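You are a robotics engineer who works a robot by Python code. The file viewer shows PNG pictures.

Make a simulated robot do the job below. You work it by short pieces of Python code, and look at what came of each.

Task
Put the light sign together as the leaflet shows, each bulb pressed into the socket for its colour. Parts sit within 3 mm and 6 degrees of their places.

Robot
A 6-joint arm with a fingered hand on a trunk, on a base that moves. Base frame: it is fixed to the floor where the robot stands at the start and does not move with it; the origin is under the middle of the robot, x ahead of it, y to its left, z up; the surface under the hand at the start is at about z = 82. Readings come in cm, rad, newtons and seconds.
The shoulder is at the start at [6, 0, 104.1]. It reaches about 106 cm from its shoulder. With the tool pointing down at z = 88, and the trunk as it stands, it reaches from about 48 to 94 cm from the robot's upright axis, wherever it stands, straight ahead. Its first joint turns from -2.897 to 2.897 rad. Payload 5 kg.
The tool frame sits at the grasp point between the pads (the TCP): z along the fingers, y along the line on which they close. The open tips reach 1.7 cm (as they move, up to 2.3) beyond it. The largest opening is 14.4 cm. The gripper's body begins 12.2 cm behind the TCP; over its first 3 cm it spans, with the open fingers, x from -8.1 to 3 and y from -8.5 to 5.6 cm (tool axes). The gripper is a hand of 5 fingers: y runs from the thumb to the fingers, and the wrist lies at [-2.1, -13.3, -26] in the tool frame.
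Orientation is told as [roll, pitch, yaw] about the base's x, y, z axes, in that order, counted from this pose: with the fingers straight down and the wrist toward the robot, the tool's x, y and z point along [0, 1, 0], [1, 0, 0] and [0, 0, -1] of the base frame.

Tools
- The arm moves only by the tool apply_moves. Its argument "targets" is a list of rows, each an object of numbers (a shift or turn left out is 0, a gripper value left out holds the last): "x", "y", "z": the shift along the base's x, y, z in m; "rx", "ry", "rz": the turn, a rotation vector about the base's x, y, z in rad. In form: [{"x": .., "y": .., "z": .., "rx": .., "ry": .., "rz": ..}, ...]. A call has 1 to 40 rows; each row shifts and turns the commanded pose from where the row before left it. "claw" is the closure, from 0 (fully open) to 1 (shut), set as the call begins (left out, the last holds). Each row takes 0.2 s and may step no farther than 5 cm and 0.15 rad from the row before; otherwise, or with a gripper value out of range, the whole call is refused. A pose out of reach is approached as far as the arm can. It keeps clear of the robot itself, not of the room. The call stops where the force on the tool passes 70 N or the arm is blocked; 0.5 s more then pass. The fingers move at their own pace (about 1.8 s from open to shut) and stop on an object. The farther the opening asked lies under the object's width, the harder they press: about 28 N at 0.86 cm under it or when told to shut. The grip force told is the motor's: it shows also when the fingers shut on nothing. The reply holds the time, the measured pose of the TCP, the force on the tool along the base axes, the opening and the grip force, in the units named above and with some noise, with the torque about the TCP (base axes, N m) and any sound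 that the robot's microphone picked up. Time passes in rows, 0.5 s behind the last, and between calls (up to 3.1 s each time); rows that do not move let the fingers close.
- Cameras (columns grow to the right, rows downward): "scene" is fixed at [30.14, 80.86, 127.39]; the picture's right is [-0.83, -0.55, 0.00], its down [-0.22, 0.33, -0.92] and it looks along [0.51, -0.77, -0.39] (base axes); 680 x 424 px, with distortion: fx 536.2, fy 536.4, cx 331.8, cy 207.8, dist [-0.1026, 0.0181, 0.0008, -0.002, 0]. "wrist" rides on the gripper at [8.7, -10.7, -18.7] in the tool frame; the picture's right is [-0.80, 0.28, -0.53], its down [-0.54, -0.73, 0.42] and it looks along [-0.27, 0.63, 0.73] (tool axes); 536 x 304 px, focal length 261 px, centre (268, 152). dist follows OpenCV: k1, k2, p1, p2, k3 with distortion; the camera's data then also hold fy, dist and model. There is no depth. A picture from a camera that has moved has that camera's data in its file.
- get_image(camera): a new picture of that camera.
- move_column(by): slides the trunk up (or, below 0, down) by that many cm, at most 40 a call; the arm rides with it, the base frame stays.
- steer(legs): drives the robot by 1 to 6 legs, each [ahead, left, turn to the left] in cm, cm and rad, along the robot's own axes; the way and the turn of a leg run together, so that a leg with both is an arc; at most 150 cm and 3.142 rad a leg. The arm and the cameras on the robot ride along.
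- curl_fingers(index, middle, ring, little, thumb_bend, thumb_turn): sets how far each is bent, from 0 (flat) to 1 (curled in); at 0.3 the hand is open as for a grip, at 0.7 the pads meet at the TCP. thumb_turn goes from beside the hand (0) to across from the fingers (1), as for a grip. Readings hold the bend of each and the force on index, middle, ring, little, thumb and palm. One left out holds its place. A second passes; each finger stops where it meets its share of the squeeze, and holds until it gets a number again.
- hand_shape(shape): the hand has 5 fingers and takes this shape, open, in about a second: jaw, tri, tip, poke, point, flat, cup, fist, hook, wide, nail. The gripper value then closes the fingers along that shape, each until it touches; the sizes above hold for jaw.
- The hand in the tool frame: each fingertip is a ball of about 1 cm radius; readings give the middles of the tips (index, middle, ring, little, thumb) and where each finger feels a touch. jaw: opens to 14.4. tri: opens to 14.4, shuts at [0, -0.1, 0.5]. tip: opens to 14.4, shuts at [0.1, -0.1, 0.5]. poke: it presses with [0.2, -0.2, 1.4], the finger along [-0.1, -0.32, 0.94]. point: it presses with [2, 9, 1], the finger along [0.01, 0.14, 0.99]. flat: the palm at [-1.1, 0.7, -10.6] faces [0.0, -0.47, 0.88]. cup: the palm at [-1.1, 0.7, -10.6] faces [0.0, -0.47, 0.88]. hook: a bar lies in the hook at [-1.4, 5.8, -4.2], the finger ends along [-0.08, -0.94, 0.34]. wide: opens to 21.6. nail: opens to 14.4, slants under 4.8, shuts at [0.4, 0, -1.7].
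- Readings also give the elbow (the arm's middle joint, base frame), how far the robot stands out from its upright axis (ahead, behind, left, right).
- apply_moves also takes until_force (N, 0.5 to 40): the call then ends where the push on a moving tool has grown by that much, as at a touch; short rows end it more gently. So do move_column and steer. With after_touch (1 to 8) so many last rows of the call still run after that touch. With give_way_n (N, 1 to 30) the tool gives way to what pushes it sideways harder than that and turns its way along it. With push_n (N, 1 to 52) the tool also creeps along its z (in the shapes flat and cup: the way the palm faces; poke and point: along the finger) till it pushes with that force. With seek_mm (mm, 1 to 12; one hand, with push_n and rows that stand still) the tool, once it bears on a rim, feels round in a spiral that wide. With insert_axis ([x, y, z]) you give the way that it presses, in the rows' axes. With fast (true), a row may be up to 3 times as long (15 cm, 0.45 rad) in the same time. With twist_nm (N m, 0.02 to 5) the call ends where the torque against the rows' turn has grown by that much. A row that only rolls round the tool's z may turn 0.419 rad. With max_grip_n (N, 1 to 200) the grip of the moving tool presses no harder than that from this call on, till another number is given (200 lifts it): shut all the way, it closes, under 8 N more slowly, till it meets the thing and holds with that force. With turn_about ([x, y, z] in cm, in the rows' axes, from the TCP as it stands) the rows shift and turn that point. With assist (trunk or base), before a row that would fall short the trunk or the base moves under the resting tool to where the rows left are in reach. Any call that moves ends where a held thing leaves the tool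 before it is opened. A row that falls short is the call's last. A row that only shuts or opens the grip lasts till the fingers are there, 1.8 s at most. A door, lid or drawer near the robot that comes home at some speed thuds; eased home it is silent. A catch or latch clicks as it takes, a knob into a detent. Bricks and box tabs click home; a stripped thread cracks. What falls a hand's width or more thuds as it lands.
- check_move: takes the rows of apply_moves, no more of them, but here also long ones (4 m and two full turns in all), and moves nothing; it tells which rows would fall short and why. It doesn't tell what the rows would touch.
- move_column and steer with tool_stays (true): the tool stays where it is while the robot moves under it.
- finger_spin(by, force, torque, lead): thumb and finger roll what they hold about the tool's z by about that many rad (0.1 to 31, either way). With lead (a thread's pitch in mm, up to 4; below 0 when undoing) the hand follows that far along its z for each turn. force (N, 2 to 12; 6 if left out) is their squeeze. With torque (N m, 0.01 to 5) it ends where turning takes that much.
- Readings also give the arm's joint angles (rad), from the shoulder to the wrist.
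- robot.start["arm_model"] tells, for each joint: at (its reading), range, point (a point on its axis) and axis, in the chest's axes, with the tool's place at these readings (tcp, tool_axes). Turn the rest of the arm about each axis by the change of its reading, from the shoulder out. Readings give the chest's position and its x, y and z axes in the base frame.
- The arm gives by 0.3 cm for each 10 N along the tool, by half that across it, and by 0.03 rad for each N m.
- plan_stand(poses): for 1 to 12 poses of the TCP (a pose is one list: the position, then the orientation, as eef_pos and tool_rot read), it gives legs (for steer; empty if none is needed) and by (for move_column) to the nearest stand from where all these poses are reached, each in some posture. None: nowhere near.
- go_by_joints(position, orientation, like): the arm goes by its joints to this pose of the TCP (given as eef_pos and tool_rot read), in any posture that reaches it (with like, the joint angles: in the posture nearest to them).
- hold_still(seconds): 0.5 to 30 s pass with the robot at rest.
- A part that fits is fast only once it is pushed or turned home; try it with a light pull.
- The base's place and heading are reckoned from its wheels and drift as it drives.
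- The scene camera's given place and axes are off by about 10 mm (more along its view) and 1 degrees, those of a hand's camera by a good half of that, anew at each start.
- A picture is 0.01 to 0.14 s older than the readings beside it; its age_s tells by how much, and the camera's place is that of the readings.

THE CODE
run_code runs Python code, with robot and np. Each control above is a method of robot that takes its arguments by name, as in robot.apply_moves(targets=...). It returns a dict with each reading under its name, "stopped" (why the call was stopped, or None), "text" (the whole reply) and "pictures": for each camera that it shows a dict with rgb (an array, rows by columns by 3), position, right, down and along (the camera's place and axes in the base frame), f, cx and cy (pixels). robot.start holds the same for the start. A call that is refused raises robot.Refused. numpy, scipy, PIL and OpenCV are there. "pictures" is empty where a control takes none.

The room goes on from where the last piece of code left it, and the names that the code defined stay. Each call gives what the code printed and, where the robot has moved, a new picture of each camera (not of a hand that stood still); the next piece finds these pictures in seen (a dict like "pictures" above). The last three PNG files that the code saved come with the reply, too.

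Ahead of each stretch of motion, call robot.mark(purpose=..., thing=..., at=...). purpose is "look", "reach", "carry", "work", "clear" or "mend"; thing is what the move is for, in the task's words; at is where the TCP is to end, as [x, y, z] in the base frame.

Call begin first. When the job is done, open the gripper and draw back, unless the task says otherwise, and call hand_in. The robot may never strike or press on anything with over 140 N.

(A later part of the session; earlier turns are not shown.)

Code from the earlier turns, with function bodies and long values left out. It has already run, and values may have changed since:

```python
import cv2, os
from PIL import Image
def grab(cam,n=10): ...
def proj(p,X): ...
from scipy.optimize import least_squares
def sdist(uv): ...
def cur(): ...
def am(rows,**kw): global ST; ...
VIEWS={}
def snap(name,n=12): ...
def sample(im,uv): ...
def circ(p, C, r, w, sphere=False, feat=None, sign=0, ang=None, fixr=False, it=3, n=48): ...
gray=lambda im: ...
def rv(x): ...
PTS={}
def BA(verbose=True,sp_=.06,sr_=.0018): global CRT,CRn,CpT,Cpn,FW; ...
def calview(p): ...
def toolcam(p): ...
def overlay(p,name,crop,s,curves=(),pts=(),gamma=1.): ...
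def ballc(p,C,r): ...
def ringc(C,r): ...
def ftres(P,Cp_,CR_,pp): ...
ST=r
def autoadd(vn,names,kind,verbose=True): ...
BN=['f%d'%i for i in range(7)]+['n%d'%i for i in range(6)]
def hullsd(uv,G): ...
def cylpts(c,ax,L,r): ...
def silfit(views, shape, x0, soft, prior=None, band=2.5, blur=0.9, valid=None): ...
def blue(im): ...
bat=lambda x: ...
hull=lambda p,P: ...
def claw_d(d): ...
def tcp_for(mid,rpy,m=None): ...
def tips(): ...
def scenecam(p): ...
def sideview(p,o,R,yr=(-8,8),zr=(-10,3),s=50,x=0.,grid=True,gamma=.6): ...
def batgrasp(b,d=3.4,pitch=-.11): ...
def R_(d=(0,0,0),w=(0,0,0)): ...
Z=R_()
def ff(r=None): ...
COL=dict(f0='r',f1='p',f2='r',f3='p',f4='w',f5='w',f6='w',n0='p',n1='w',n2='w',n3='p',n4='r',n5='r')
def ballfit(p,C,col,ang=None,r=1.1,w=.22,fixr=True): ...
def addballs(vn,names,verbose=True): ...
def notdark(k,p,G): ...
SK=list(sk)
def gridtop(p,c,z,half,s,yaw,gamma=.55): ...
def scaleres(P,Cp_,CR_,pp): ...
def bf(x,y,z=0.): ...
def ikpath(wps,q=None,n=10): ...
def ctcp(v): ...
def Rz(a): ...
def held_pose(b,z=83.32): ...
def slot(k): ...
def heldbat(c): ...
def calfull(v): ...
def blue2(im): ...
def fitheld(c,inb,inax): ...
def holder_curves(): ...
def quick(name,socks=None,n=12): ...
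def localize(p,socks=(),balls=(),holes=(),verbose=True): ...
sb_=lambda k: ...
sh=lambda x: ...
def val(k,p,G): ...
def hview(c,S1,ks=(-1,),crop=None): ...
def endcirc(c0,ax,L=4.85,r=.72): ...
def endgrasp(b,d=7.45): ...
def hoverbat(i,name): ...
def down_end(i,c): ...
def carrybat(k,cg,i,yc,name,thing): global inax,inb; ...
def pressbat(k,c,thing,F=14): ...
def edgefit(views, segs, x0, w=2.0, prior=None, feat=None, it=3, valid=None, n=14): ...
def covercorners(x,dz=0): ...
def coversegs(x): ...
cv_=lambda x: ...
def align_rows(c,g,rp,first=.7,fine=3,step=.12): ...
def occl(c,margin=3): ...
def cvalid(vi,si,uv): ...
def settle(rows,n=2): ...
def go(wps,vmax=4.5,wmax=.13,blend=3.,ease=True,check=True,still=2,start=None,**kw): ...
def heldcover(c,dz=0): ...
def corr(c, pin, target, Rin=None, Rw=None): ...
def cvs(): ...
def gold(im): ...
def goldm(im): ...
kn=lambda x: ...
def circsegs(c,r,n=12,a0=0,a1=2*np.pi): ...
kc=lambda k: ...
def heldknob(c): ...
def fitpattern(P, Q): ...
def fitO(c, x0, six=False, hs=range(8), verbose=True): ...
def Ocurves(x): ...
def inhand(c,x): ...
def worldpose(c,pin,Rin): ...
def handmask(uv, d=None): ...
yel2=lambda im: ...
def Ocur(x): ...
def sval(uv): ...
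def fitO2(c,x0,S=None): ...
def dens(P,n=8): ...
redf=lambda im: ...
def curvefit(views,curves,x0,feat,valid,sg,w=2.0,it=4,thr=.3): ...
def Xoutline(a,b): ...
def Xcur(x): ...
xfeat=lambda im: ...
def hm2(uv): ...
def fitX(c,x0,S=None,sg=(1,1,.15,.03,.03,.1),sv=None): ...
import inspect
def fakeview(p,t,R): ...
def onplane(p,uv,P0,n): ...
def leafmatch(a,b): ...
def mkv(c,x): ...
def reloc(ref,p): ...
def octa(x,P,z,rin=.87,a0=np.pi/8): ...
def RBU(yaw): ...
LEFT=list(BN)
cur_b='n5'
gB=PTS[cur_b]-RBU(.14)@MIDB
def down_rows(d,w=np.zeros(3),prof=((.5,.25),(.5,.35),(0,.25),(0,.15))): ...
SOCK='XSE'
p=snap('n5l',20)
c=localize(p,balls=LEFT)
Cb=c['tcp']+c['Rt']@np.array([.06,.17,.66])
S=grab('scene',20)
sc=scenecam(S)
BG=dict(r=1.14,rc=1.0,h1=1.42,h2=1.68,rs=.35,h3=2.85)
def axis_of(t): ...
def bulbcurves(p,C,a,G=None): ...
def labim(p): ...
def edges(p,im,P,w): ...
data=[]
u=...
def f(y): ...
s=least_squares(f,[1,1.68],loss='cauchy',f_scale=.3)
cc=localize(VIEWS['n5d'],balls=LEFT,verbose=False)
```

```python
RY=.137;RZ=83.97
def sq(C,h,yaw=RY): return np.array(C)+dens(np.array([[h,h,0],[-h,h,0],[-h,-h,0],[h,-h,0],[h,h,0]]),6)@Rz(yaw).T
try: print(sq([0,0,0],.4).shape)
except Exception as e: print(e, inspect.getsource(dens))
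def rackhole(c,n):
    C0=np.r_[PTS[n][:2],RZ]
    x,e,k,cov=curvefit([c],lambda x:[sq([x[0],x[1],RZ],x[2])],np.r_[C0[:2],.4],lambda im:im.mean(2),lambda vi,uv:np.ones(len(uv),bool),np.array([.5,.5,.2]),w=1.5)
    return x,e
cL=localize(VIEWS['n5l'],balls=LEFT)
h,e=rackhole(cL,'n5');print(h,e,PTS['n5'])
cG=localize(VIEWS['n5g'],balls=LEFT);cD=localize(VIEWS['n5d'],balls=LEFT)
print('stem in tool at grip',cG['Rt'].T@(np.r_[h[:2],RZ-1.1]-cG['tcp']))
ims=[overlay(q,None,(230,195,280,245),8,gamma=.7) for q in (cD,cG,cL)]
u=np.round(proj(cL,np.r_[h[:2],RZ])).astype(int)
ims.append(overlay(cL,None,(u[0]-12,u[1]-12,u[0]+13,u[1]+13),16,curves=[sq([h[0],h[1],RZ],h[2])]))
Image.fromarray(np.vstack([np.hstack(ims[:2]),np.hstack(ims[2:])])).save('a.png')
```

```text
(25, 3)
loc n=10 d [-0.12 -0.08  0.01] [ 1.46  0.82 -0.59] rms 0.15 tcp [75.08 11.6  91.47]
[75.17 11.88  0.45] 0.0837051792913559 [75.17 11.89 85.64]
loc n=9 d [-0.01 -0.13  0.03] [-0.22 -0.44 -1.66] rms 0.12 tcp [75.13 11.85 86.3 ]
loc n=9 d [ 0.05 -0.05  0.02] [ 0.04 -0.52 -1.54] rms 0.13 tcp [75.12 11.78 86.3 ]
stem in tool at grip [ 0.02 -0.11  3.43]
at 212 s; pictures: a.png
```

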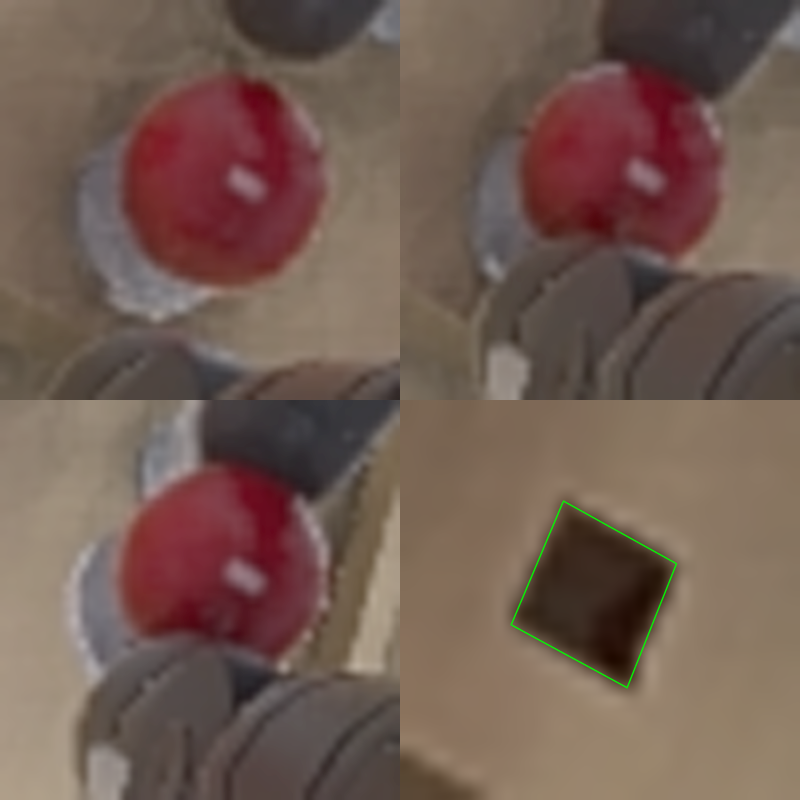

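```python
def fitheld(c,S,C0t,a0t,col,sgC=(.2,.2,.04),sga=.035,usecol=True,name='a.png',verbose=True):
    # C0t: ball centre in the tool frame; a0t: the bulb's up axis in the tool frame
    sc=scenecam(S) if S is not None else None
    imw=labim(c);ims=labim(sc) if sc else None
    a0=c['Rt']@a0t
    GS=dict(BG,rc=1.0,h2=1.68)
    def model(y):
        C=c['tcp']+c['Rt']@y[:3];a=a0+np.array([y[3],y[4],0]);a/=np.linalg.norm(a)
        cw=bulbcurves(c,C,a);out=[(0,'sph',cw['sph'])]
        if usecol: out.append((0,'col',cw['col']))
        if sc:
            cs=bulbcurves(sc,C,a,GS);out+=[(1,k,cs[k]) for k in('sph','sl','sr','col')]
        return C,a,out
    y=np.r_[C0t,0,0,0,0,0,0];y0=y.copy();sg=np.r_[sgC,sga,sga,.6,.6,.35,.3]
    for it in range(4):
        C,a,out=model(y);data=[]
        for vi,k,P in out:
            v=c if vi==0 else dict(sc,cx=sc['cx']+y[5],cy=sc['cy']+y[6])
            e,nn,gm,ok=edges(v,imw if vi==0 else ims,P,(2.2 if it==0 else 1.5) if vi==0 else 1.3)
            uv=proj(v,P)
            if vi==0:
                uc=proj(c,C);ang=np.degrees(np.arctan2(-(uv-uc)[:,1],(uv-uc)[:,0]))
                if k=='sph': ok&=((ang>-45)&(ang<35))|(ang>112)|(ang<-160)
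                else: ok&=(uv[:,1]<uc[1]+11)&(np.linalg.norm(uv-uc,axis=1)>15.3)
            elif k=='sph':
                uc=proj(v,C);ang=np.degrees(np.arctan2(-(uv-uc)[:,1],(uv-uc)[:,0]))
                ok&=((ang>40)&(ang<135))|((ang>-150)&(ang<-120))|((ang>-60)&(ang<-35))
            elif k=='col': ok[8:23]=False
            data.append((ok,e[ok],nn[ok]))
        def raw(z):
            C,a,out=model(z);R=[]
            for (vi,k,P),(ok,e,nn) in zip(out,data):
                if ok.sum()==0: R.append(np.zeros(0));continue
                uv=np.atleast_2d(proj(c if vi==0 else sc,P[ok]))+(z[5:7] if vi else 0)
                d=((uv-e)*nn).sum(1)
                if vi==0 and k=='col': d=d+z[7]
                if k in('sl','sr'): d=d+z[8]*(1 if k=='sl' else -1)
                R.append(d/(.4 if vi==0 else .45))
            return R
        def f(z):
            r=np.concatenate(raw(z));return np.r_[np.sign(r)*np.sqrt(np.log1p(r*r)),(z-y0)/sg]
        s=least_squares(f,y,x_scale=np.minimum(sg,.1));y=s.x
    C,a,out=model(y);cov=np.sqrt(np.diag(np.linalg.inv(s.jac.T@s.jac)))
    at=c['Rt'].T@a
    if verbose: print('held C',y[:3],'tilt(world deg)',a[:2]*57.3,'+-',cov[3:5]*57.3,'off',y[5:],'tip in tool',y[:3]-at*BG['h3'],[int(d[0].sum()) for d in data])
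    if name:
        u=np.round(proj(c,C)).astype(int);A=overlay(c,None,(u[0]-30,u[1]-25,u[0]+20,u[1]+25),10,curves=[P for vi,k,P in out if vi==0],gamma=.7)
        if sc:
            v=dict(sc,cx=sc['cx']+y[5],cy=sc['cy']+y[6]);u=np.round(proj(v,C)).astype(int)
            B=overlay(v,None,(u[0]-12,u[1]-7,u[0]+13,u[1]+18),20,curves=[P for vi,k,P in out if vi==1],gamma=.7);A=np.hstack([A,B])
        Image.fromarray(A).save(name)
    return y[:3],at
Ct,at=fitheld(cL,S,np.array([.05,.15,.66]),cG['Rt'].T@[0,0,1.],'r')
Ct2,at2=fitheld(cL,S,np.array([.05,.15,.66]),cG['Rt'].T@[0,0,1.],'r',usecol=False,name='b.png')
```

```text
held C [0.09 0.17 0.67] tilt(world deg) [0.83 0.68] +- [1.16 1.25] off [-0.09  0.64  0.02 -0.04] tip in tool [ 0.05 -0.    3.51] [27, 13, 25, 5, 5, 10]
held C [0.09 0.16 0.67] tilt(world deg) [0.91 1.04] +- [1.34 1.7 ] off [-0.11  0.59  0.    0.02] tip in tool [ 0.04 -0.02  3.51] [28, 25, 5, 5, 12]
at 212 s; pictures: a.png, b.png
```

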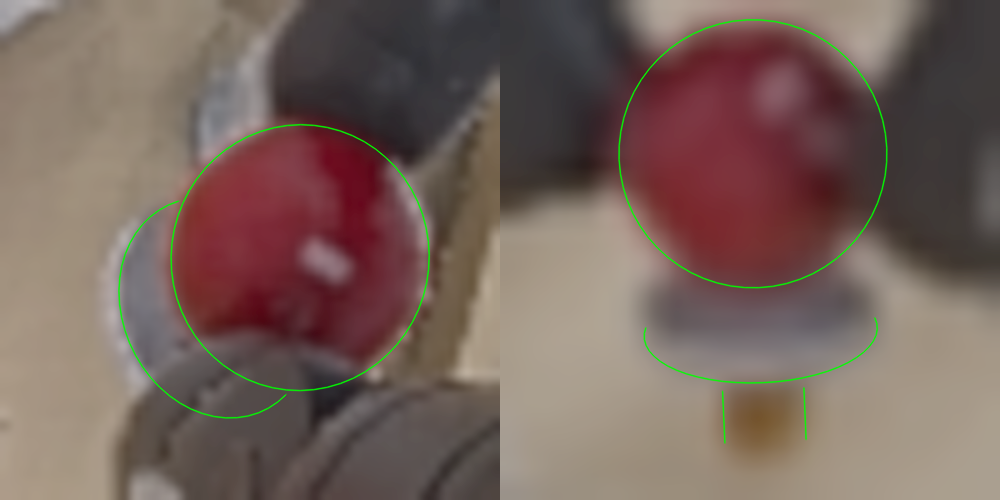

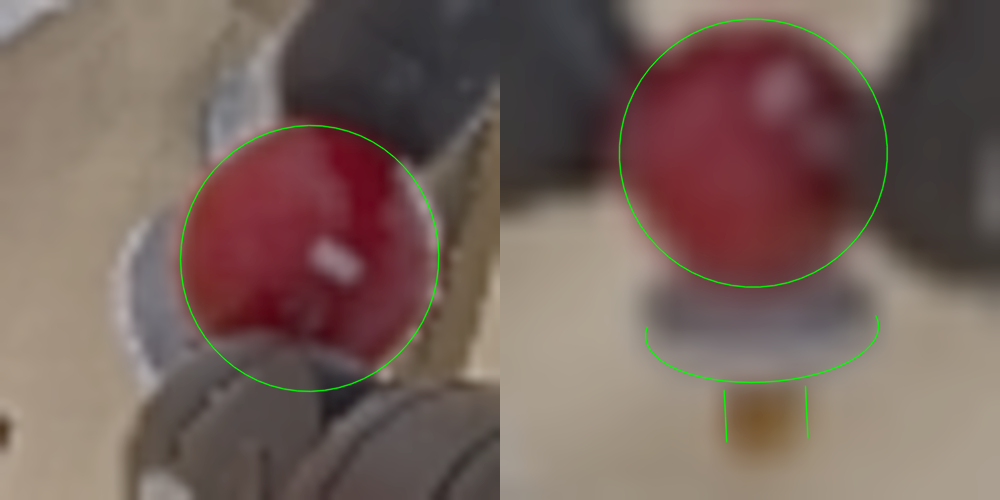

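```python
def upright(at,yaw):
    R=RBU(yaw);a=R@at;w=np.cross(a,[0,0,1.]);return rv(w/np.linalg.norm(w)*np.arcsin(np.linalg.norm(w)))@R
def tipof(Ct,at): return Ct-at*BG['h3']
Rp=upright(at,.02);tp=tipof(Ct,at)
gH=PTS[SOCK]+[0,0,.7]-Rp@tp
r=go([(gH+[0,2.5,2.2],Rp),(gH,Rp)],blend=3); ff()
p=snap('XSEh',16); c=localize(p,socks=[n for n in SK if n!=SOCK])
S=grab('scene',20);Ct,at=fitheld(c,S,Ct,at,'r',sgC=(.05,.05,.04),sga=.02,name='b.png');tp=tipof(Ct,at)
T=c['tcp']+c['Rt']@tp;print('tip',T,'err',PTS[SOCK]-T)
overlay(c,'a.png',(130,110,330,304),5,curves=[ringc(PTS[n],.4) for n in SK[:5]],gamma=.7);
```

```text
{'t': 215.0, 'eef_pos': [73.47, -21.11, 89.59], 'tool_rot': [0.013, -0.058, 0.017], 'wrist_force': [0.4, -0.6, -0.6], 'wrist_torque': [-0.01, -0.01, 0.0], 'grip_width': 1.84, 'finger_force': 6.9, 'stopped': None}
{'bend': [0.63, 1.0, 1.0, 1.0, 0.65, 1.0], 'finger forces': [6.5, 0.1, 0.1, 0.1, 6.3, 0.1], 'fingertips': [[-0.03, 2.06, 0.62], [-1.25, -0.25, -8.32], [-3.62, -0.63, -9.26], [-5.33, -0.75, -10.05], [0.11, -1.95, 0.43]], 'touch': [[0.07, 1.35, 0.71], None, None, None, [0.18, -1.16, 0.61]]}
EXTRA ['mean force: [0.22, 0.08, -0.47]', 'touch: [[0.07, 1.35, 0.71], -, -, -, [0.18, -1.16, 0.61]]']
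loc n=9 d [ 0.06 -0.06  0.04] [0.08 0.03 0.31] rms 0.70 tcp [ 73.46 -21.17  89.61]
held C [0.16 0.15 0.67] tilt(world deg) [-0.09 -0.54] +- [0.86 1.  ] off [ 0.14  0.25  0.18 -0.28] tip in tool [ 0.15 -0.01  3.52] [28, 9, 24, 5, 5, 16]
tip [ 73.65 -20.97  86.1 ] err [ 0.24 -0.1  -0.68]
at 215 s; pictures: scene, wrist, b.png, a.png
```

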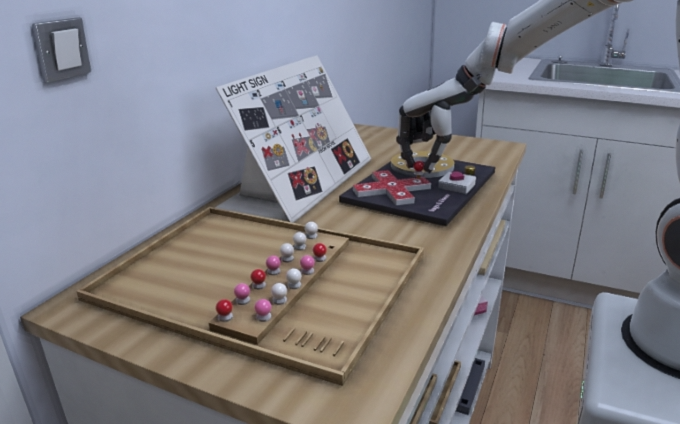

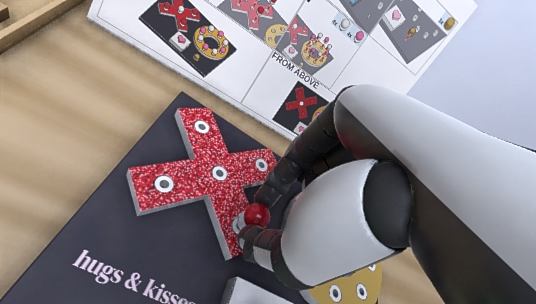

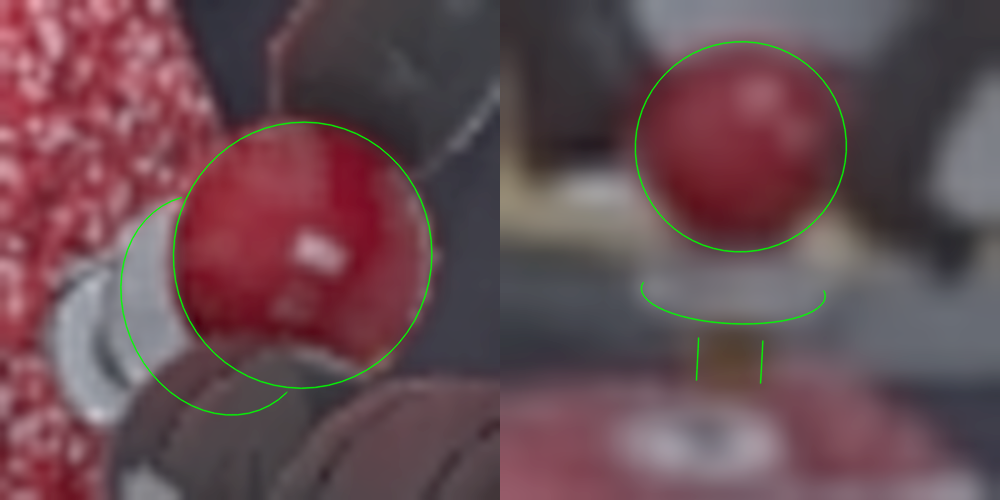

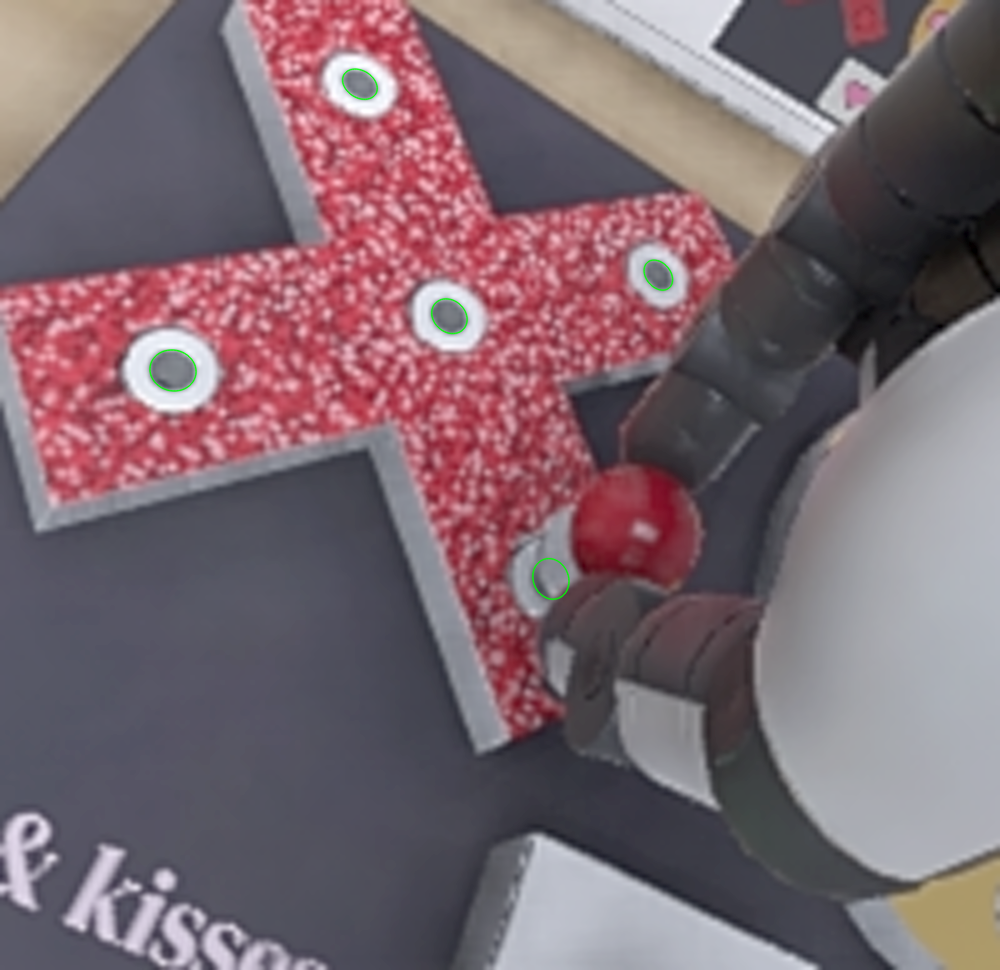

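```python
def vis_socks(p,names):
    c=calview(p);o=[]
    for n in names:
        uv=proj(c,PTS[n])
        if 8<uv[0]<528 and 8<uv[1]<297 and sdist(uv)[0]>5 and not(np.linalg.norm(uv-[252,222])<26): o.append(n)
    return o
FREE=[n for n in SK]
print(vis_socks(p,FREE))
c=localize(p,socks=vis_socks(p,[n for n in FREE if n!=SOCK]))
Ct,at=fitheld(c,S,Ct,at,'r',sgC=(.05,.05,.04),sga=.02,name='b.png');tp=tipof(Ct,at)
T=c['tcp']+c['Rt']@tp;print('tip',T,'err',PTS[SOCK]-T)
sc=scenecam(S);u=np.round(proj(sc,PTS[SOCK])).astype(int)
overlay(sc,'a.png',(u[0]-15,u[1]-22,u[0]+15,u[1]+8),26,curves=[ringc(PTS[SOCK],.8),ringc(T,.35)],gamma=.7);
```

```text
['XNW', 'XNE', 'XC', 'XSW']
loc n=4 d [ 0.06 -0.06  0.03] [-0.01 -0.22  0.18] rms 0.06 tcp [ 73.47 -21.17  89.61]
held C [0.17 0.15 0.66] tilt(world deg) [-0.23 -1.19] +- [0.86 0.97] off [ 0.21  0.29  0.21 -0.32] tip in tool [ 0.2  -0.    3.51] [25, 9, 24, 5, 5, 16]
tip [ 73.66 -20.93  86.11] err [ 0.23 -0.14 -0.69]
at 215 s; pictures: b.png, a.png
```

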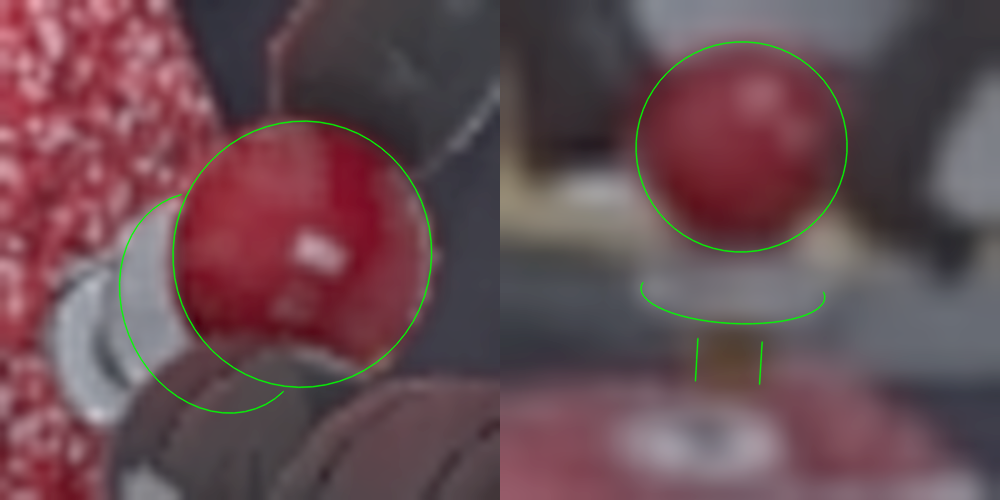

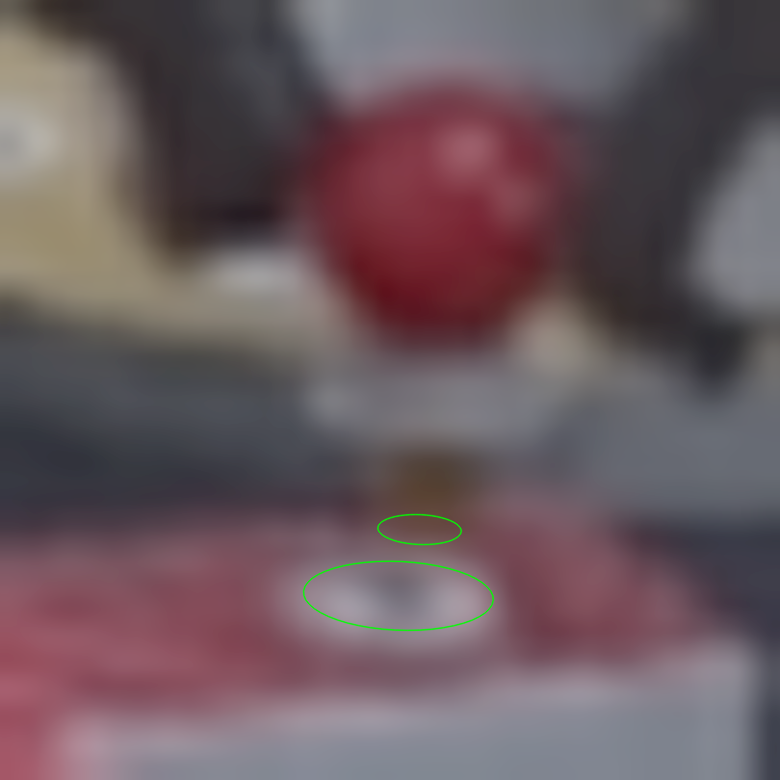

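```python
r=am([R_([.12,-.05,-.2]),R_([.11,-.05,-.2]),Z,Z]); ff()
def look_place(tag,Ct,at,n=16):
    p=snap(tag,n); c=localize(p,socks=vis_socks(p,[n for n in FREE if n!=SOCK]))
    S=grab('scene',20);Ct,at=fitheld(c,S,Ct,at,'r',sgC=(.05,.05,.04),sga=.02,name='b.png');tp=tipof(Ct,at)
    T=c['tcp']+c['Rt']@tp;print('tip',T,'err',PTS[SOCK]-T)
    sc=scenecam(S);u=np.round(proj(sc,PTS[SOCK])).astype(int)
    overlay(sc,'a.png',(u[0]-15,u[1]-22,u[0]+15,u[1]+8),20,curves=[ringc(PTS[SOCK],.8),ringc(T,.35)],gamma=.7)
    return c,Ct,at,T
c,Ct,at,T=look_place('XSEh2',Ct,at)
```

```text
{'t': 216.0, 'eef_pos': [73.64, -21.25, 89.14], 'tool_rot': [0.013, -0.058, 0.017], 'wrist_force': [-0.1, 0.5, -0.3], 'wrist_torque': [-0.01, 0.0, -0.03], 'grip_width': 1.84, 'finger_force': 7.5, 'stopped': None}
{'bend': [0.63, 1.0, 1.0, 1.0, 0.65, 1.0], 'finger forces': [6.1, 0.1, 0.0, 0.0, 6.0, 0.0], 'fingertips': [[0.02, 2.12, 0.63], [-1.25, -0.25, -8.32], [-3.62, -0.63, -9.26], [-5.33, -0.75, -10.05], [0.11, -1.95, 0.43]], 'touch': [[0.16, 1.21, 0.7], None, None, None, [0.12, -1.12, 0.59]]}
EXTRA ['mean force: [0.54, -0.08, -0.17]', 'touch: [[0.16, 1.21, 0.7], -, -, -, [0.12, -1.12, 0.59]]']
loc n=4 d [0.05 0.01 0.04] [ 0.14 -0.21  0.06] rms 0.05 tcp [ 73.69 -21.31  89.18]
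held C [0.19 0.15 0.65] tilt(world deg) [ 0.1  -1.61] +- [0.88 0.97] off [ 0.01  0.19  0.13 -0.08] tip in tool [ 0.23 -0.01  3.49] [26, 11, 20, 5, 5, 16]
tip [ 73.87 -21.03  85.7 ] err [ 0.02 -0.04 -0.28]
at 216 s; pictures: scene, wrist, b.png, a.png
```

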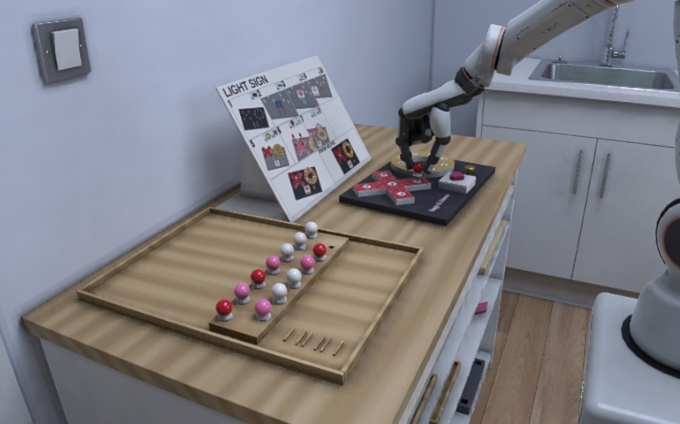

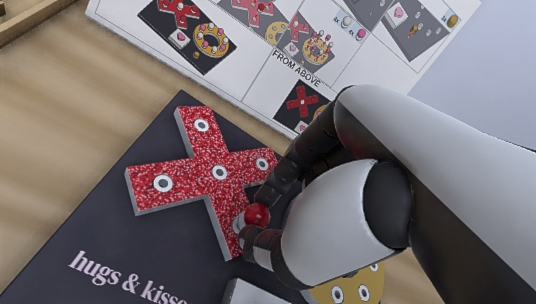

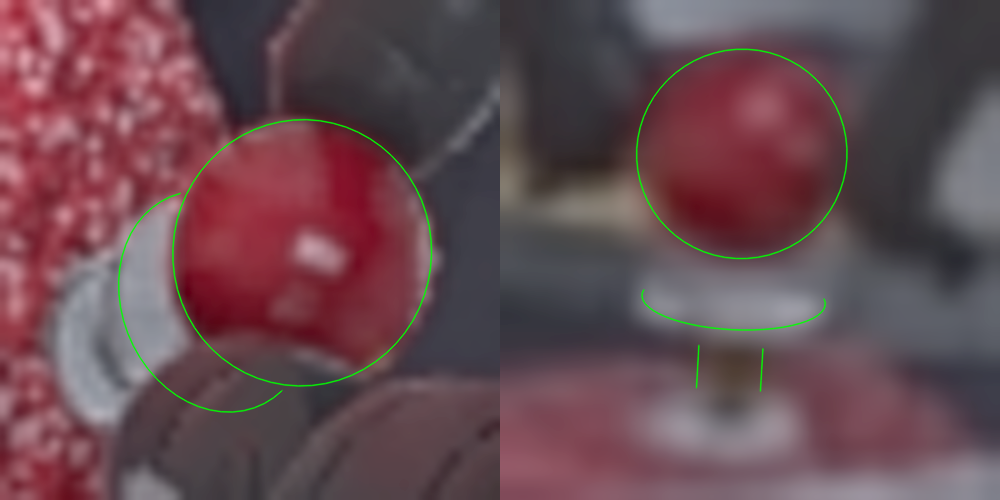

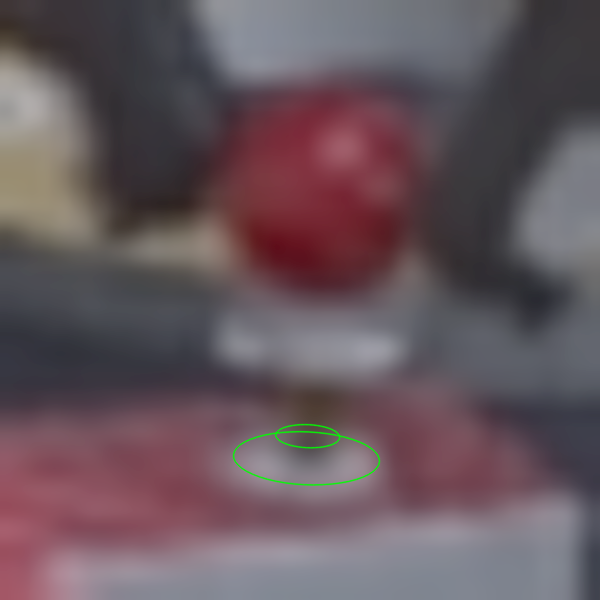

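```python
robot.mark(purpose='work',thing='red bulb',at=[73.7,-21.3,87.7])
r=am([R_([0.02,0,-.12])]+[R_([0,0,-.12])]*4+[R_([0,0,-.15])]*6,until_force=3); ff()
c,Ct1,at1,T=look_place('XSEd',Ct,at)
```

```text
{'t': 218.0, 'eef_pos': [73.82, -21.22, 88.38], 'tool_rot': [0.013, -0.058, 0.017], 'wrist_force': [-0.4, -0.8, -1.6], 'wrist_torque': [-0.03, 0.04, 0.0], 'grip_width': 1.75, 'finger_force': 10.9, 'stopped': "stopped in row 7: the force on the tool changed by as much as was asked; the commanded pose now lies on the row's line, as far along as the tool got"}
{'bend': [0.64, 1.0, 1.0, 1.0, 0.66, 1.0], 'finger forces': [8.2, 0.0, 0.0, 0.0, 9.7, 0.0], 'fingertips': [[0.08, 1.98, 0.62], [-1.19, -0.4, -8.41], [-3.62, -0.63, -9.26], [-5.33, -0.75, -10.05], [0.0, -1.97, 0.56]], 'touch': [[0.01, 1.33, 0.66], None, None, None, [0.12, -1.19, 0.65]]}
EXTRA ['touch: [[0.01, 1.33, 0.66], -, -, -, [0.12, -1.19, 0.65]]', "stopped in row 7: the force on the tool changed by as much as was asked; the commanded pose now lies on the row's line, as far along as the tool got"]
loc n=4 d [ 0.04 -0.04  0.07] [ 0.23 -0.62 -0.08] rms 0.05 tcp [ 73.83 -21.2   88.43]
held C [0.16 0.08 0.65] tilt(world deg) [-0.49 -2.03] +- [0.92 1.  ] off [-0.11  0.25  0.16 -0.19] tip in tool [ 0.23 -0.05  3.5 ] [26, 10, 23, 2, 3, 16]
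tip [ 73.97 -20.92  84.94] err [-0.08 -0.15  0.48]
at 218 s; pictures: scene, wrist, b.png, a.png
```

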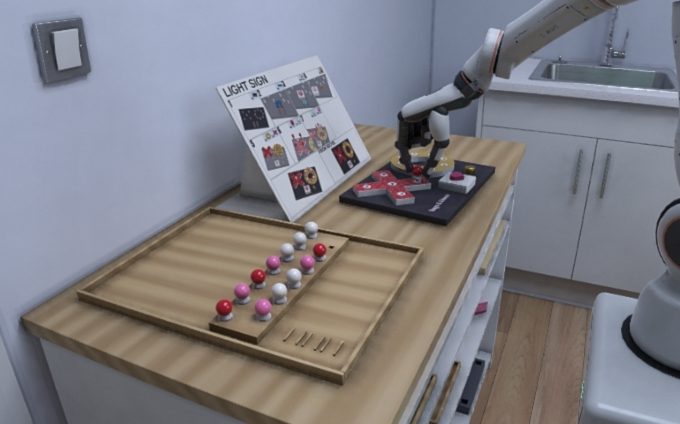

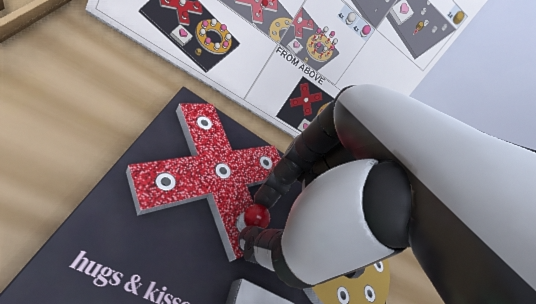

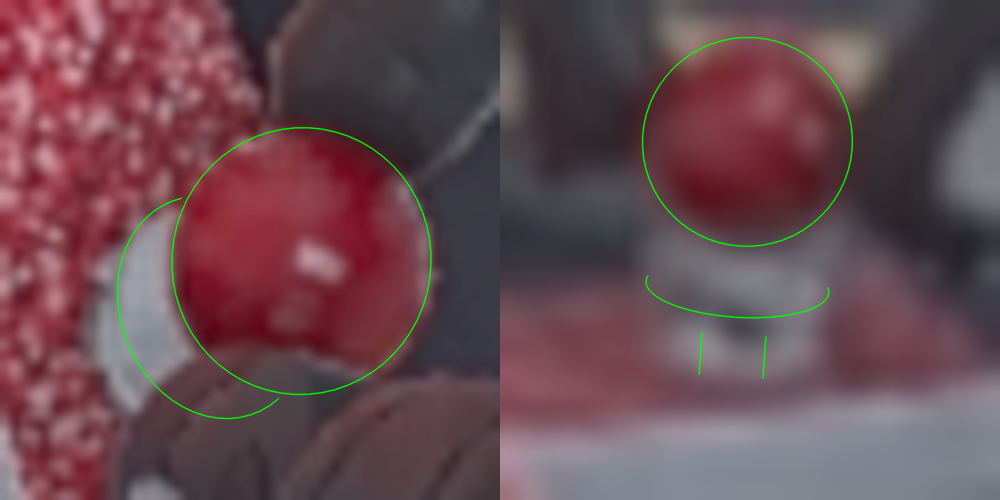

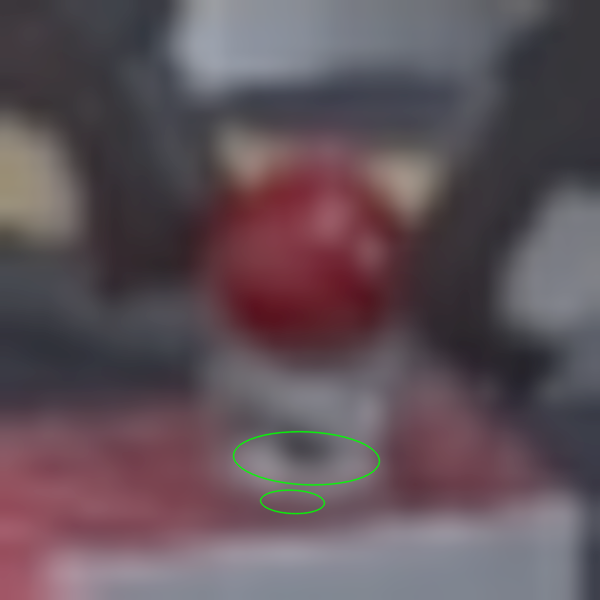

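```python
r=am([R_([-.04,-.03,-.15])]*2+[R_([0,0,-.15])]*6,until_force=12); ff()
c,Ct1,at1,T=look_place('XSEp',Ct1,at1)
```

```text
{'t': 220.0, 'eef_pos': [73.74, -21.29, 87.58], 'tool_rot': [0.015, -0.062, 0.017], 'wrist_force': [0.0, 0.2, 6.5], 'wrist_torque': [0.05, 0.01, -0.01], 'grip_width': 1.97, 'finger_force': 16.2, 'stopped': None}
{'bend': [0.64, 1.0, 1.0, 1.0, 0.65, 1.0], 'finger forces': [16.9, 0.0, 0.0, 0.1, 16.1, 0.0], 'fingertips': [[0.11, 2.0, 0.47], [-1.19, -0.4, -8.41], [-3.62, -0.63, -9.26], [-5.33, -0.75, -10.05], [-0.02, -2.03, 0.4]], 'touch': [[0.12, 1.35, 0.72], None, None, None, [0.08, -1.1, 0.43]], 'heard': 'snap'}
EXTRA ['touch: [[0.12, 1.35, 0.72], -, -, -, [0.08, -1.1, 0.43]]', 'heard: snap']
loc n=3 d [0.08 0.04 0.06] [ 0.38 -0.39  0.25] rms 0.05 tcp [ 73.82 -21.27  87.68]
held C [0.15 0.13 0.6 ] tilt(world deg) [-0.32 -2.06] +- [0.89 0.96] off [ 0.28  0.03  0.08 -0.62] tip in tool [ 0.21 -0.03  3.45] [27, 12, 25, 4, 5, 16]
tip [ 73.99 -21.01  84.24] err [-0.1  -0.06  1.18]
at 220 s; pictures: scene, wrist, b.png, a.png
```

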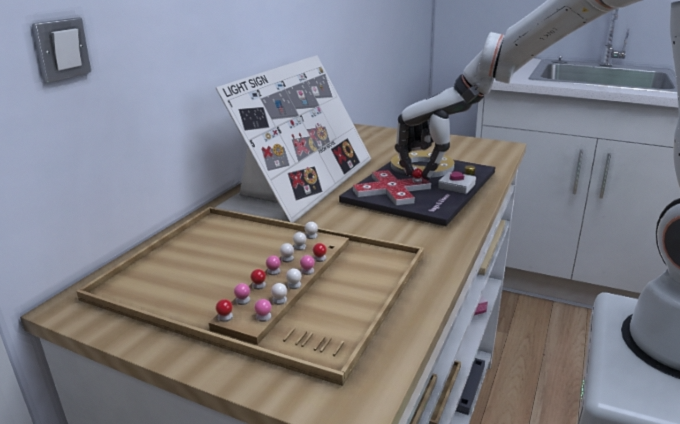

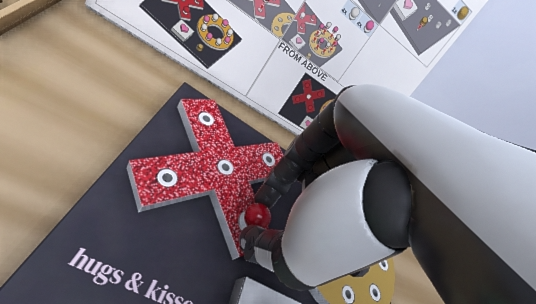

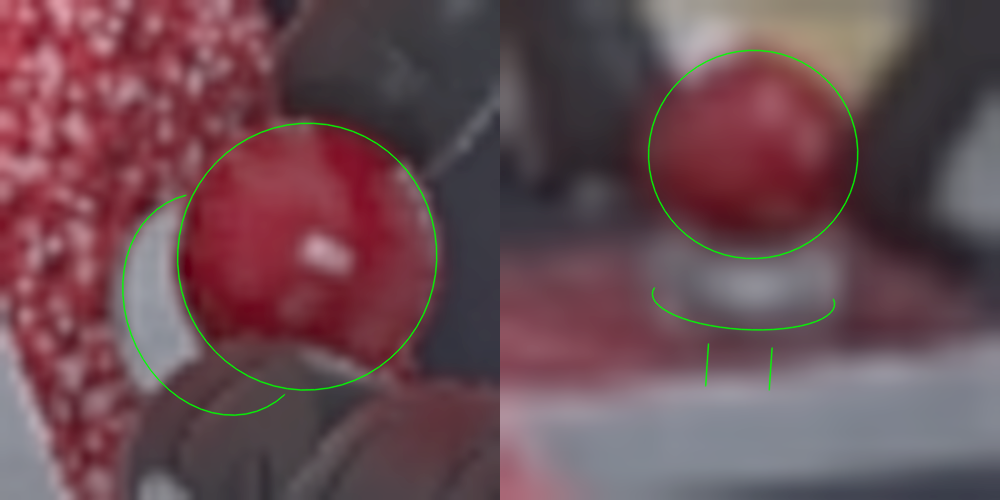

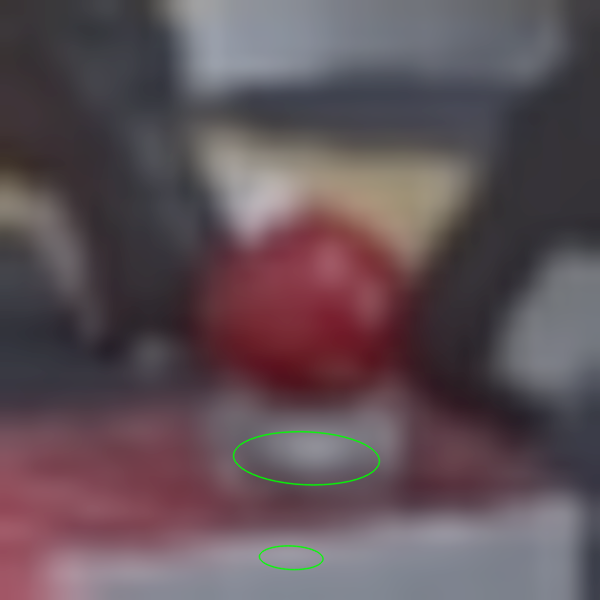

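```python
MIDB=np.array([0.04,0.15,0.54]); FREE.remove(SOCK); PLACED={SOCK:'r'}; HOLES={'n5':np.r_[h[:2],RZ]}
def localize2(p,socks=(),balls=(),holes=(),placed=(),verbose=True,sg=(.07,.0018)):
    c=calview(p); X=[];U=[];W=[]
    for n in vis_socks(p,socks):
        C,r,e=circ(c,PTS[n],.4,.22,feat=gray,sign=1)
        if abs(r-.4)<.06 and e<.03: X.append(PTS[n]);U.append(proj(c,C));W.append(.15)
    for n,P,col in [(n,PTS[n],COL[n]) for n in balls]+[(n,PB_[n],PLACED[n]) for n in placed if n in PB_]:
        uv=proj(c,P)
        if not(17<uv[0]<519 and 17<uv[1]<287) or sdist(uv)[0]<12: continue
        C,r,e=ballfit(c,P,col,r=1.14,fixr=False)
        if abs(r-1.14)<.08 and e<.035: X.append(P);U.append(proj(c,C));W.append(.2)
    for n in holes:
        uv=proj(c,HOLES[n])
        if not(10<uv[0]<526 and 10<uv[1]<294) or sdist(uv)[0]<8 or np.linalg.norm(uv-[252,222])<28: continue
        try: hh,e=rackhole(c,n)
        except Exception: continue
        if abs(hh[2]-.45)<.06 and e<.25: X.append(HOLES[n]);U.append(proj(c,np.r_[hh[:2],RZ]));W.append(.22)
    if len(X)==0: print('no features'); return c
    X=np.array(X);U=np.array(U);W=np.array(W)[:,None]
    s=least_squares(lambda x:np.r_[x[:3]/sg[0],x[3:]/sg[1],((np.atleast_2d(proj(mkv(c,x),X))-U)/W).ravel()],np.zeros(6),x_scale=[.06]*3+[.002]*3,loss='soft_l1',f_scale=2)
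    q=mkv(c,s.x)
    if verbose: print('loc n=%d'%len(X),'d',s.x[:3],s.x[3:]*1000,'rms %.2f'%np.sqrt(np.mean((np.atleast_2d(proj(q,X))-U)**2)),'tcp',q['tcp'])
    return q
PB_={}
CN=dict(r='red bulb',w='white bulb',p='pink bulb')
def brief(r=None):
    r=r or ST; print('  fingers',r['finger forces'],r.get('heard'))
def release_and_reach(nb,yaw=.14,zt=91.6):
    global cur_b,gB,BYAW
    p0,R0=cur();thing=CN[PLACED[SOCK]]
    robot.mark(purpose='clear',thing=thing,at=[float(p0[0]),float(p0[1]),float(p0[2]+2.2)])
    am([R_([0,0,.15]),R_([0,0,.15]),R_([0,0,.7]),R_([0,0,1.2])],claw=claw_d(5.7))
    cur_b=nb;BYAW=yaw;gB=PTS[nb]-RBU(yaw)@MIDB
    robot.mark(purpose='reach',thing=CN[COL[nb]],at=[float(v) for v in gB])
    p1=cur()[0];u=(gB-p1)*[1,1,0];u/=np.linalg.norm(u)
    go([(np.r_[(p1+2.5*u)[:2],zt],None),(np.r_[(gB-4*u)[:2],zt-.4],RBU(yaw)),(gB+[0,0,2.6],RBU(yaw))],blend=3.5);brief()
    p=snap(nb+'h');c=localize2(p,balls=LEFT,holes=list(HOLES));print('to go',gB-c['tcp']);return c
c=release_and_reach('n4')
S=grab('scene',20);sc=scenecam(S)
overlay(sc,'b.png',(340,130,460,220),9,curves=[bulbcurves(sc,PTS['XSE']+[0,0,1.68],np.array([0,0,1.]))['sph']]);
```

```text
{'t': 221.3, 'eef_pos': [73.87, -21.2, 89.39], 'tool_rot': [0.014, -0.059, 0.016], 'wrist_force': [0.6, 0.6, -0.6], 'wrist_torque': [0.0, 0.04, 0.01], 'grip_width': 3.61, 'finger_force': 0.2, 'stopped': None}
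{'t': 224.8, 'eef_pos': [74.23, 16.2, 88.89], 'tool_rot': [0.002, -0.039, 0.142], 'wrist_force': [-0.2, -0.4, -0.1], 'wrist_torque': [0.0, -0.02, 0.0], 'grip_width': 3.65, 'finger_force': 0.0, 'stopped': None}
  fingers [0.0, 0.0, 0.0, 0.1, 0.0, 0.0] None
loc n=11 d [-0.05 -0.05  0.05] [ 0.36 -0.14  0.16] rms 0.11 tcp [74.22 16.12 88.96]
to go [ 0.2   0.16 -2.79]
at 225 s; pictures: scene, wrist, b.png
```

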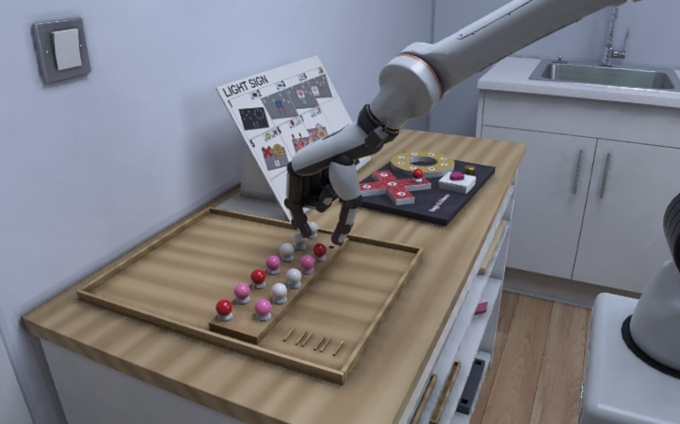

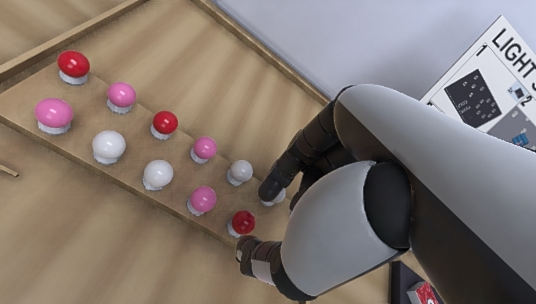

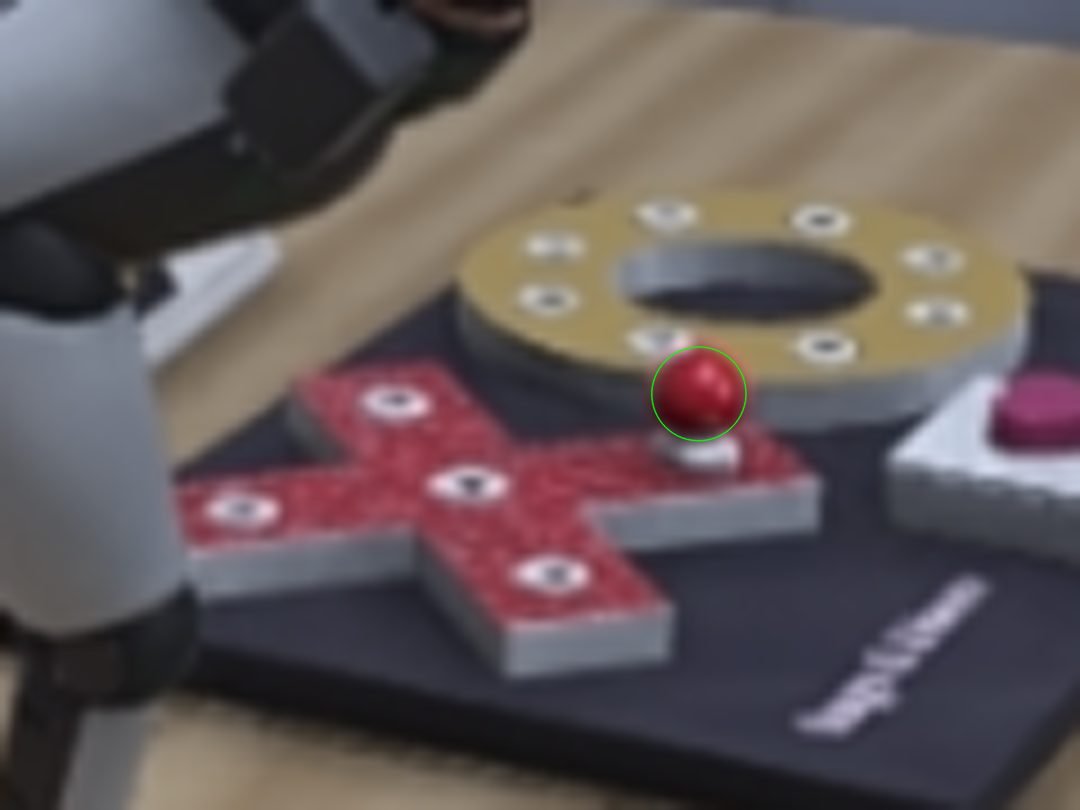

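```python
def pick(c,sock,grip=16):
    global SOCK,cG,cL,Ct,at
    others=[n for n in LEFT if n!=cur_b]
    d=gB-c['tcp'];assert np.linalg.norm(d[:2])<.7
    r=am(down_rows(d)+[Z],until_force=4);assert not r['stopped']
    p=snap(cur_b+'d');c=localize2(p,balls=LEFT,holes=list(HOLES));d=gB-c['tcp'];print('trim',d)
    assert np.linalg.norm(d)<.45
    r=am([R_(d)]+[Z]*4,claw=1.0,max_grip_n=grip);brief()
    p=snap(cur_b+'g');cG=localize2(p,balls=others,holes=list(HOLES));C0=cG['Rt'].T@(PTS[cur_b]-cG['tcp']);print('bulb in tool',C0)
    assert min(r['finger forces'][0],r['finger forces'][4])>4 and 1.5<r['grip_width']<2.4
    SOCK=sock
    robot.mark(purpose='carry',thing=CN[COL[cur_b]],at=[float(PTS[SOCK][0]),float(PTS[SOCK][1]),87.7])
    r=am([R_([0,0,.5]),R_([0,0,1.]),R_([0,0,1.4]),R_([0,-.2,1.5]),R_([0,-.6,1.2])]);brief()
    LEFT.remove(cur_b)
    p=snap(cur_b+'l',20);cL=localize2(p,balls=LEFT,holes=list(HOLES))
    HOLES[cur_b]=np.r_[PTS[cur_b][:2],RZ]
    try:
        hh,e=rackhole(cL,cur_b);print('hole',hh,'%.2f'%e,PTS[cur_b])
        if abs(hh[2]-.45)<.05 and e<.2: HOLES[cur_b]=np.r_[hh[:2],RZ]
    except Exception as ex: print(ex)
    print('stem at grip',cG['Rt'].T@(HOLES[cur_b]-[0,0,1.17]-cG['tcp']))
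    S=grab('scene',20)
    Ct,at=fitheld(cL,S,C0,cG['Rt'].T@[0,0,1.],COL[cur_b],sgC=(.15,.15,.04),sga=.025)
pick(c,'XNE')
```

```text
{'t': 226.3, 'eef_pos': [74.52, 16.33, 85.92], 'tool_rot': [0.002, -0.038, 0.142], 'wrist_force': [0.0, -0.3, 0.2], 'wrist_torque': [0.01, 0.03, 0.02], 'grip_width': 3.65, 'finger_force': 0.0, 'stopped': None}
loc n=9 d [-0.03  0.01  0.04] [ 0.8  -0.23  0.  ] rms 0.10 tcp [74.47 16.31 85.96]
trim [-0.06 -0.04  0.21]
{'t': 227.8, 'eef_pos': [74.56, 16.39, 86.21], 'tool_rot': [0.0, -0.039, 0.142], 'wrist_force': [0.3, -0.1, 1.1], 'wrist_torque': [0.02, 0.0, -0.05], 'grip_width': 1.87, 'finger_force': 15.8, 'stopped': None}
  fingers [14.6, 0.0, 0.1, 0.0, 13.7, 0.0] None
loc n=9 d [-0.06 -0.07  0.01] [ 0.56 -0.46 -0.17] rms 0.12 tcp [74.48 16.31 86.25]
bulb in tool [0.01 0.07 0.61]
{'t': 229.3, 'eef_pos': [74.51, 15.51, 91.81], 'tool_rot': [0.002, -0.039, 0.142], 'wrist_force': [-0.7, 0.3, 0.3], 'wrist_torque': [0.0, -0.01, -0.03], 'grip_width': 1.85, 'finger_force': 16.8, 'stopped': None}
  fingers [14.1, 0.1, 0.1, 0.0, 14.1, 0.0] None
loc n=10 d [-0.08 -0.01  0.03] [ 1.26  0.03 -1.09] rms 0.12 tcp [74.44 15.49 91.81]
hole [74.55 16.36  0.45] 0.08 [74.58 16.34 85.64]
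stem at grip [ 0.03 -0.07  3.45]
held C [-0.02 -0.1   0.63] tilt(world deg) [-3.8  -1.96] +- [0.94 1.06] off [-0.29 -0.31 -0.09 -0.25] tip in tool [ 0.04 -0.02  3.48] [26, 15, 24, 4, 4, 14]
at 229 s; pictures: scene, wrist, a.png
```

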